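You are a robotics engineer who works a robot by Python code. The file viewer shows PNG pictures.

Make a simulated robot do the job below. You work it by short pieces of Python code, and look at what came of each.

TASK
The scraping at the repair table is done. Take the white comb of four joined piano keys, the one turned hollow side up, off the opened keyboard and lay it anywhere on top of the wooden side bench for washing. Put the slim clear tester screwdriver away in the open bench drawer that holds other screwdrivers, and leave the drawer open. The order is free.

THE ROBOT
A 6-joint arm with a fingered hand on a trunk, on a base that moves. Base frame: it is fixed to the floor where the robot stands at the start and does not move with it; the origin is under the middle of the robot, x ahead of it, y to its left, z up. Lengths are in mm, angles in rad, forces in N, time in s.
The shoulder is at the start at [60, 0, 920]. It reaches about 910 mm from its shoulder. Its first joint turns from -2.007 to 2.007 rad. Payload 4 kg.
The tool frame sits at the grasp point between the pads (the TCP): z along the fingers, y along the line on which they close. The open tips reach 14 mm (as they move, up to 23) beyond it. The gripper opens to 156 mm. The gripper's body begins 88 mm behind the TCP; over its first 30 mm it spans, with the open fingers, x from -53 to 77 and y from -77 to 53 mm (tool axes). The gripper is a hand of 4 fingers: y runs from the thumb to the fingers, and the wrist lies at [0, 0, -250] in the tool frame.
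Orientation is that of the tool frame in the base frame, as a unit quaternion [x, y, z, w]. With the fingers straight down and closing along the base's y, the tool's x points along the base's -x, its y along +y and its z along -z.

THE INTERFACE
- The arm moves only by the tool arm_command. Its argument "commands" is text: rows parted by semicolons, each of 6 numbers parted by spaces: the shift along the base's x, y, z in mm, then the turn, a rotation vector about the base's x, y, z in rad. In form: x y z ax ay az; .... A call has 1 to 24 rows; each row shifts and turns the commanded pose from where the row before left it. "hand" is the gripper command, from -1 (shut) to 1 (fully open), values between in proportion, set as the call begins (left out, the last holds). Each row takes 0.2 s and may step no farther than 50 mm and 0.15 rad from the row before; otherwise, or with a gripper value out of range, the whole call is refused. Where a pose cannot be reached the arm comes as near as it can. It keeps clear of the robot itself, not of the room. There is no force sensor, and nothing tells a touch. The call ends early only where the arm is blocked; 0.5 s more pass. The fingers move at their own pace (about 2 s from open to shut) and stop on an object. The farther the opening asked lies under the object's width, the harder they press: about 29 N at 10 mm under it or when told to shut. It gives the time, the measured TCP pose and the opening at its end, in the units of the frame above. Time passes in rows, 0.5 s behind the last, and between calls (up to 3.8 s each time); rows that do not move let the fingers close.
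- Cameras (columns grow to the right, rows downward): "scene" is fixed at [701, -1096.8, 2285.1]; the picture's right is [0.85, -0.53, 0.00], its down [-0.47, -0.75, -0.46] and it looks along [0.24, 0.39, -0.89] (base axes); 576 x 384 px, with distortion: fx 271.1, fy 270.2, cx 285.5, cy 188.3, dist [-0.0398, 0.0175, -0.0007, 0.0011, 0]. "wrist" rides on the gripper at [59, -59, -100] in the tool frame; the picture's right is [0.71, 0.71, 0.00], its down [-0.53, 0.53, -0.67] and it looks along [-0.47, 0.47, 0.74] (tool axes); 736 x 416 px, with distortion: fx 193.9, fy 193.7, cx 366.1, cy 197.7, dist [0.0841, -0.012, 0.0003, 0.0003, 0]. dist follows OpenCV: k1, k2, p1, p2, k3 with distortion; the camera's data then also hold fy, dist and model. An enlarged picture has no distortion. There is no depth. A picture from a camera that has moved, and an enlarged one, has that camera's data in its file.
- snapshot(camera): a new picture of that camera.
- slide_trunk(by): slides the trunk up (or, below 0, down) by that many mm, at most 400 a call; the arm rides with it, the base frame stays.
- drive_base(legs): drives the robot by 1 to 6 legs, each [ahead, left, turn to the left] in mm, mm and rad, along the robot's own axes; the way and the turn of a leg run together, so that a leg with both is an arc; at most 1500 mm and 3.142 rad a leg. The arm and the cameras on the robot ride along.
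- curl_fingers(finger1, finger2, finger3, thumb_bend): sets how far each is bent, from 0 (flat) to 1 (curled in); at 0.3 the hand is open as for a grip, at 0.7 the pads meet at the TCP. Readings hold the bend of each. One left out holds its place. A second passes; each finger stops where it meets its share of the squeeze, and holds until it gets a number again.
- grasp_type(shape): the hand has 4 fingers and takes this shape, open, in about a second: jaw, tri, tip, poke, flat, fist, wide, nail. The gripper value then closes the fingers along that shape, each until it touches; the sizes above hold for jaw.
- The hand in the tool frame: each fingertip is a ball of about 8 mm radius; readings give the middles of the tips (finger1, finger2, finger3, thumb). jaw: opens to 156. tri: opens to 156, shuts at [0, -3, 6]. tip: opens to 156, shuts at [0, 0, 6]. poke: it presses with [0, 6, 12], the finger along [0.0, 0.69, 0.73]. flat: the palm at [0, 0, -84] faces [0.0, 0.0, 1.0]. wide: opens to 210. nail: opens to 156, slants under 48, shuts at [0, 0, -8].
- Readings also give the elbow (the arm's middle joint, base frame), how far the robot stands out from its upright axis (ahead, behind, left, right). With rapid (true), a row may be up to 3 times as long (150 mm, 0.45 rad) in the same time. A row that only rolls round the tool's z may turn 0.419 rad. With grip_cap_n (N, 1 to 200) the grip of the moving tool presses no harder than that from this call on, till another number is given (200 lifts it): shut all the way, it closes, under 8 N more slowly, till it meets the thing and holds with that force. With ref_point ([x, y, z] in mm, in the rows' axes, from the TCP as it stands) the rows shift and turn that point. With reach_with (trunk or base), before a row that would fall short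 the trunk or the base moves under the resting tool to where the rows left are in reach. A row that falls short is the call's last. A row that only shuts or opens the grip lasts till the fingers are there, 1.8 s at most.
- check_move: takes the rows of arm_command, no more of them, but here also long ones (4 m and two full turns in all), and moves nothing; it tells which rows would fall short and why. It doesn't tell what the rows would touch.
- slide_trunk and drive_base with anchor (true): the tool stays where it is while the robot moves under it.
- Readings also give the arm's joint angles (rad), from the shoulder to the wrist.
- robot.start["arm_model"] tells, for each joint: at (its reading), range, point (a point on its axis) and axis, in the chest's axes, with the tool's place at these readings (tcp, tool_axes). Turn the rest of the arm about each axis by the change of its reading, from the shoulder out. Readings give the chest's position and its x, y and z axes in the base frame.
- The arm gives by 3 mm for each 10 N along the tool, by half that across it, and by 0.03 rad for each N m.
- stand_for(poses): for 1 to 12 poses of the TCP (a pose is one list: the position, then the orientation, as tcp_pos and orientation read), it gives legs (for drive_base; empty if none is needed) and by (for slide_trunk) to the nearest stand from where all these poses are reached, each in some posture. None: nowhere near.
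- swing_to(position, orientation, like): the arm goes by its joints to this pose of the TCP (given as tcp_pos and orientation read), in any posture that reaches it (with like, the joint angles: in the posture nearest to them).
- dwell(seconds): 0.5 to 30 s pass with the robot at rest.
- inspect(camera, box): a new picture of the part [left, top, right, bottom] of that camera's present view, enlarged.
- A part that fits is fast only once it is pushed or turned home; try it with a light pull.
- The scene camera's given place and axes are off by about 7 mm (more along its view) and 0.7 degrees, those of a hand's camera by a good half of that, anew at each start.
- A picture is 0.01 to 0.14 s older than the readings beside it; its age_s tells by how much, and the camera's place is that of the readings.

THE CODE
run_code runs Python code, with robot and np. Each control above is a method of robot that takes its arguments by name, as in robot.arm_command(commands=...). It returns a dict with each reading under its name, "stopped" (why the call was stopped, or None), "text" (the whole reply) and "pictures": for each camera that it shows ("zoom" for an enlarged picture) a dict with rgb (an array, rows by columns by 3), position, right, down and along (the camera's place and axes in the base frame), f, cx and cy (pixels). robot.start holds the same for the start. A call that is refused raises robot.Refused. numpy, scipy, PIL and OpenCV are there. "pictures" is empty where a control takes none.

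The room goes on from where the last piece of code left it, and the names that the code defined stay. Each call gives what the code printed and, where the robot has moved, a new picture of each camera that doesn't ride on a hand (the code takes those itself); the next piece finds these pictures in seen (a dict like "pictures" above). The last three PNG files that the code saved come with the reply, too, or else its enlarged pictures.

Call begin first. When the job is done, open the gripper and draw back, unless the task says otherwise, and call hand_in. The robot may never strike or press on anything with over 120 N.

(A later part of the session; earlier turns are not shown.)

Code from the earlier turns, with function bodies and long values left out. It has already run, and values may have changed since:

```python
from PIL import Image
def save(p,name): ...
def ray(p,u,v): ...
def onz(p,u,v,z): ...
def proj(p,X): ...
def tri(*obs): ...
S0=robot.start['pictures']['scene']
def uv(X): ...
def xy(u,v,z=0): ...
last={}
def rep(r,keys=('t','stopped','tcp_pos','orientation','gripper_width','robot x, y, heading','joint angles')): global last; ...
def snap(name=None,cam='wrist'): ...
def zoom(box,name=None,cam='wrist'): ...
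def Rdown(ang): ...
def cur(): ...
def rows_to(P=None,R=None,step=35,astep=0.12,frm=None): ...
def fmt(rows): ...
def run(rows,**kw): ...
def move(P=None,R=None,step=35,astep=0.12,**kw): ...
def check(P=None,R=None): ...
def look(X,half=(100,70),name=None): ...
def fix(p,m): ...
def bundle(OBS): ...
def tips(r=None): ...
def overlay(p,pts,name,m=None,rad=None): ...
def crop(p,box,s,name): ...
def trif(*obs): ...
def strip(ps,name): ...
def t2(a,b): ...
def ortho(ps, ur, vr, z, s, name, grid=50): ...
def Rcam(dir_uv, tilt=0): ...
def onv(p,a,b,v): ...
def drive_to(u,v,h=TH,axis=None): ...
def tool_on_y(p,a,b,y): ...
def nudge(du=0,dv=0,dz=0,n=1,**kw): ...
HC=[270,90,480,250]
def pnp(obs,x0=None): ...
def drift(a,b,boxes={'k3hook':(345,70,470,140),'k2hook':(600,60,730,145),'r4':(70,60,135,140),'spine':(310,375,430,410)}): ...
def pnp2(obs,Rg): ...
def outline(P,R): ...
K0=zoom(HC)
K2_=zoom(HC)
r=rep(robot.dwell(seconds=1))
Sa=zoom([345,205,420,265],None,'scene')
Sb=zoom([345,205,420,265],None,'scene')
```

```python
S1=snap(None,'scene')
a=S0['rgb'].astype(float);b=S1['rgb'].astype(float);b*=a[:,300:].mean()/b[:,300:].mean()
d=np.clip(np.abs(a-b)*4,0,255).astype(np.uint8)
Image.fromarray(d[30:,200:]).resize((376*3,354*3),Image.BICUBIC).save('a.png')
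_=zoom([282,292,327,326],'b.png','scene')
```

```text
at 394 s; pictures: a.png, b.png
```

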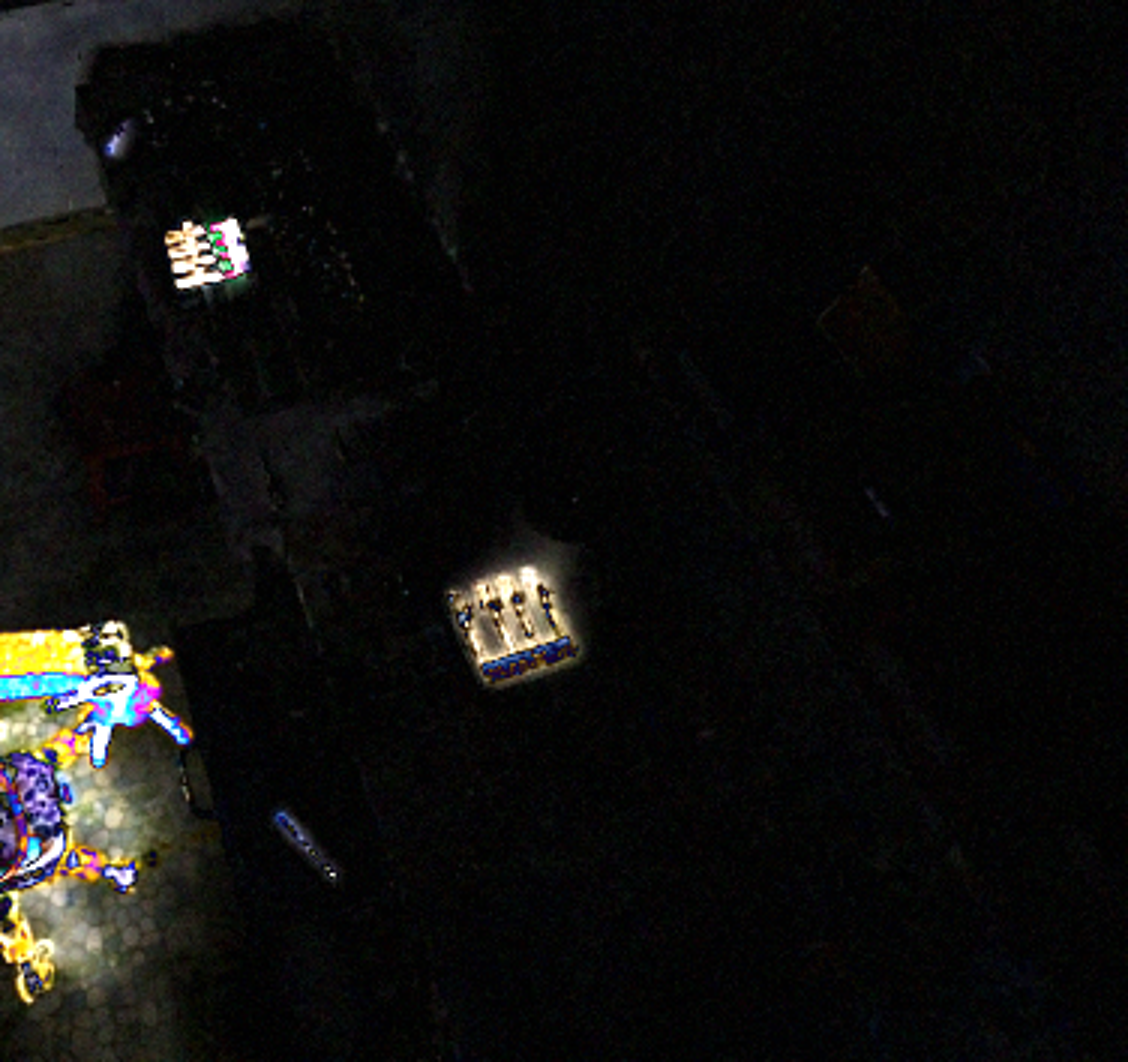

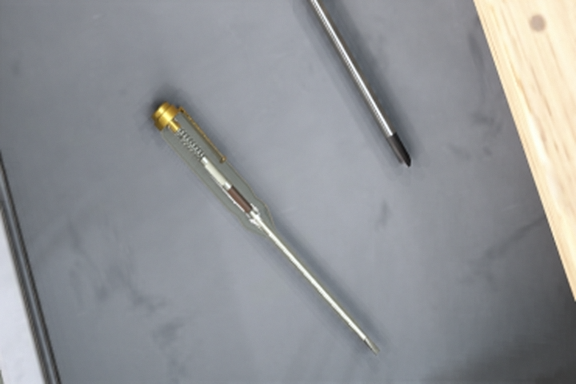

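Request:
hand_in()

```text
Handed in.
```

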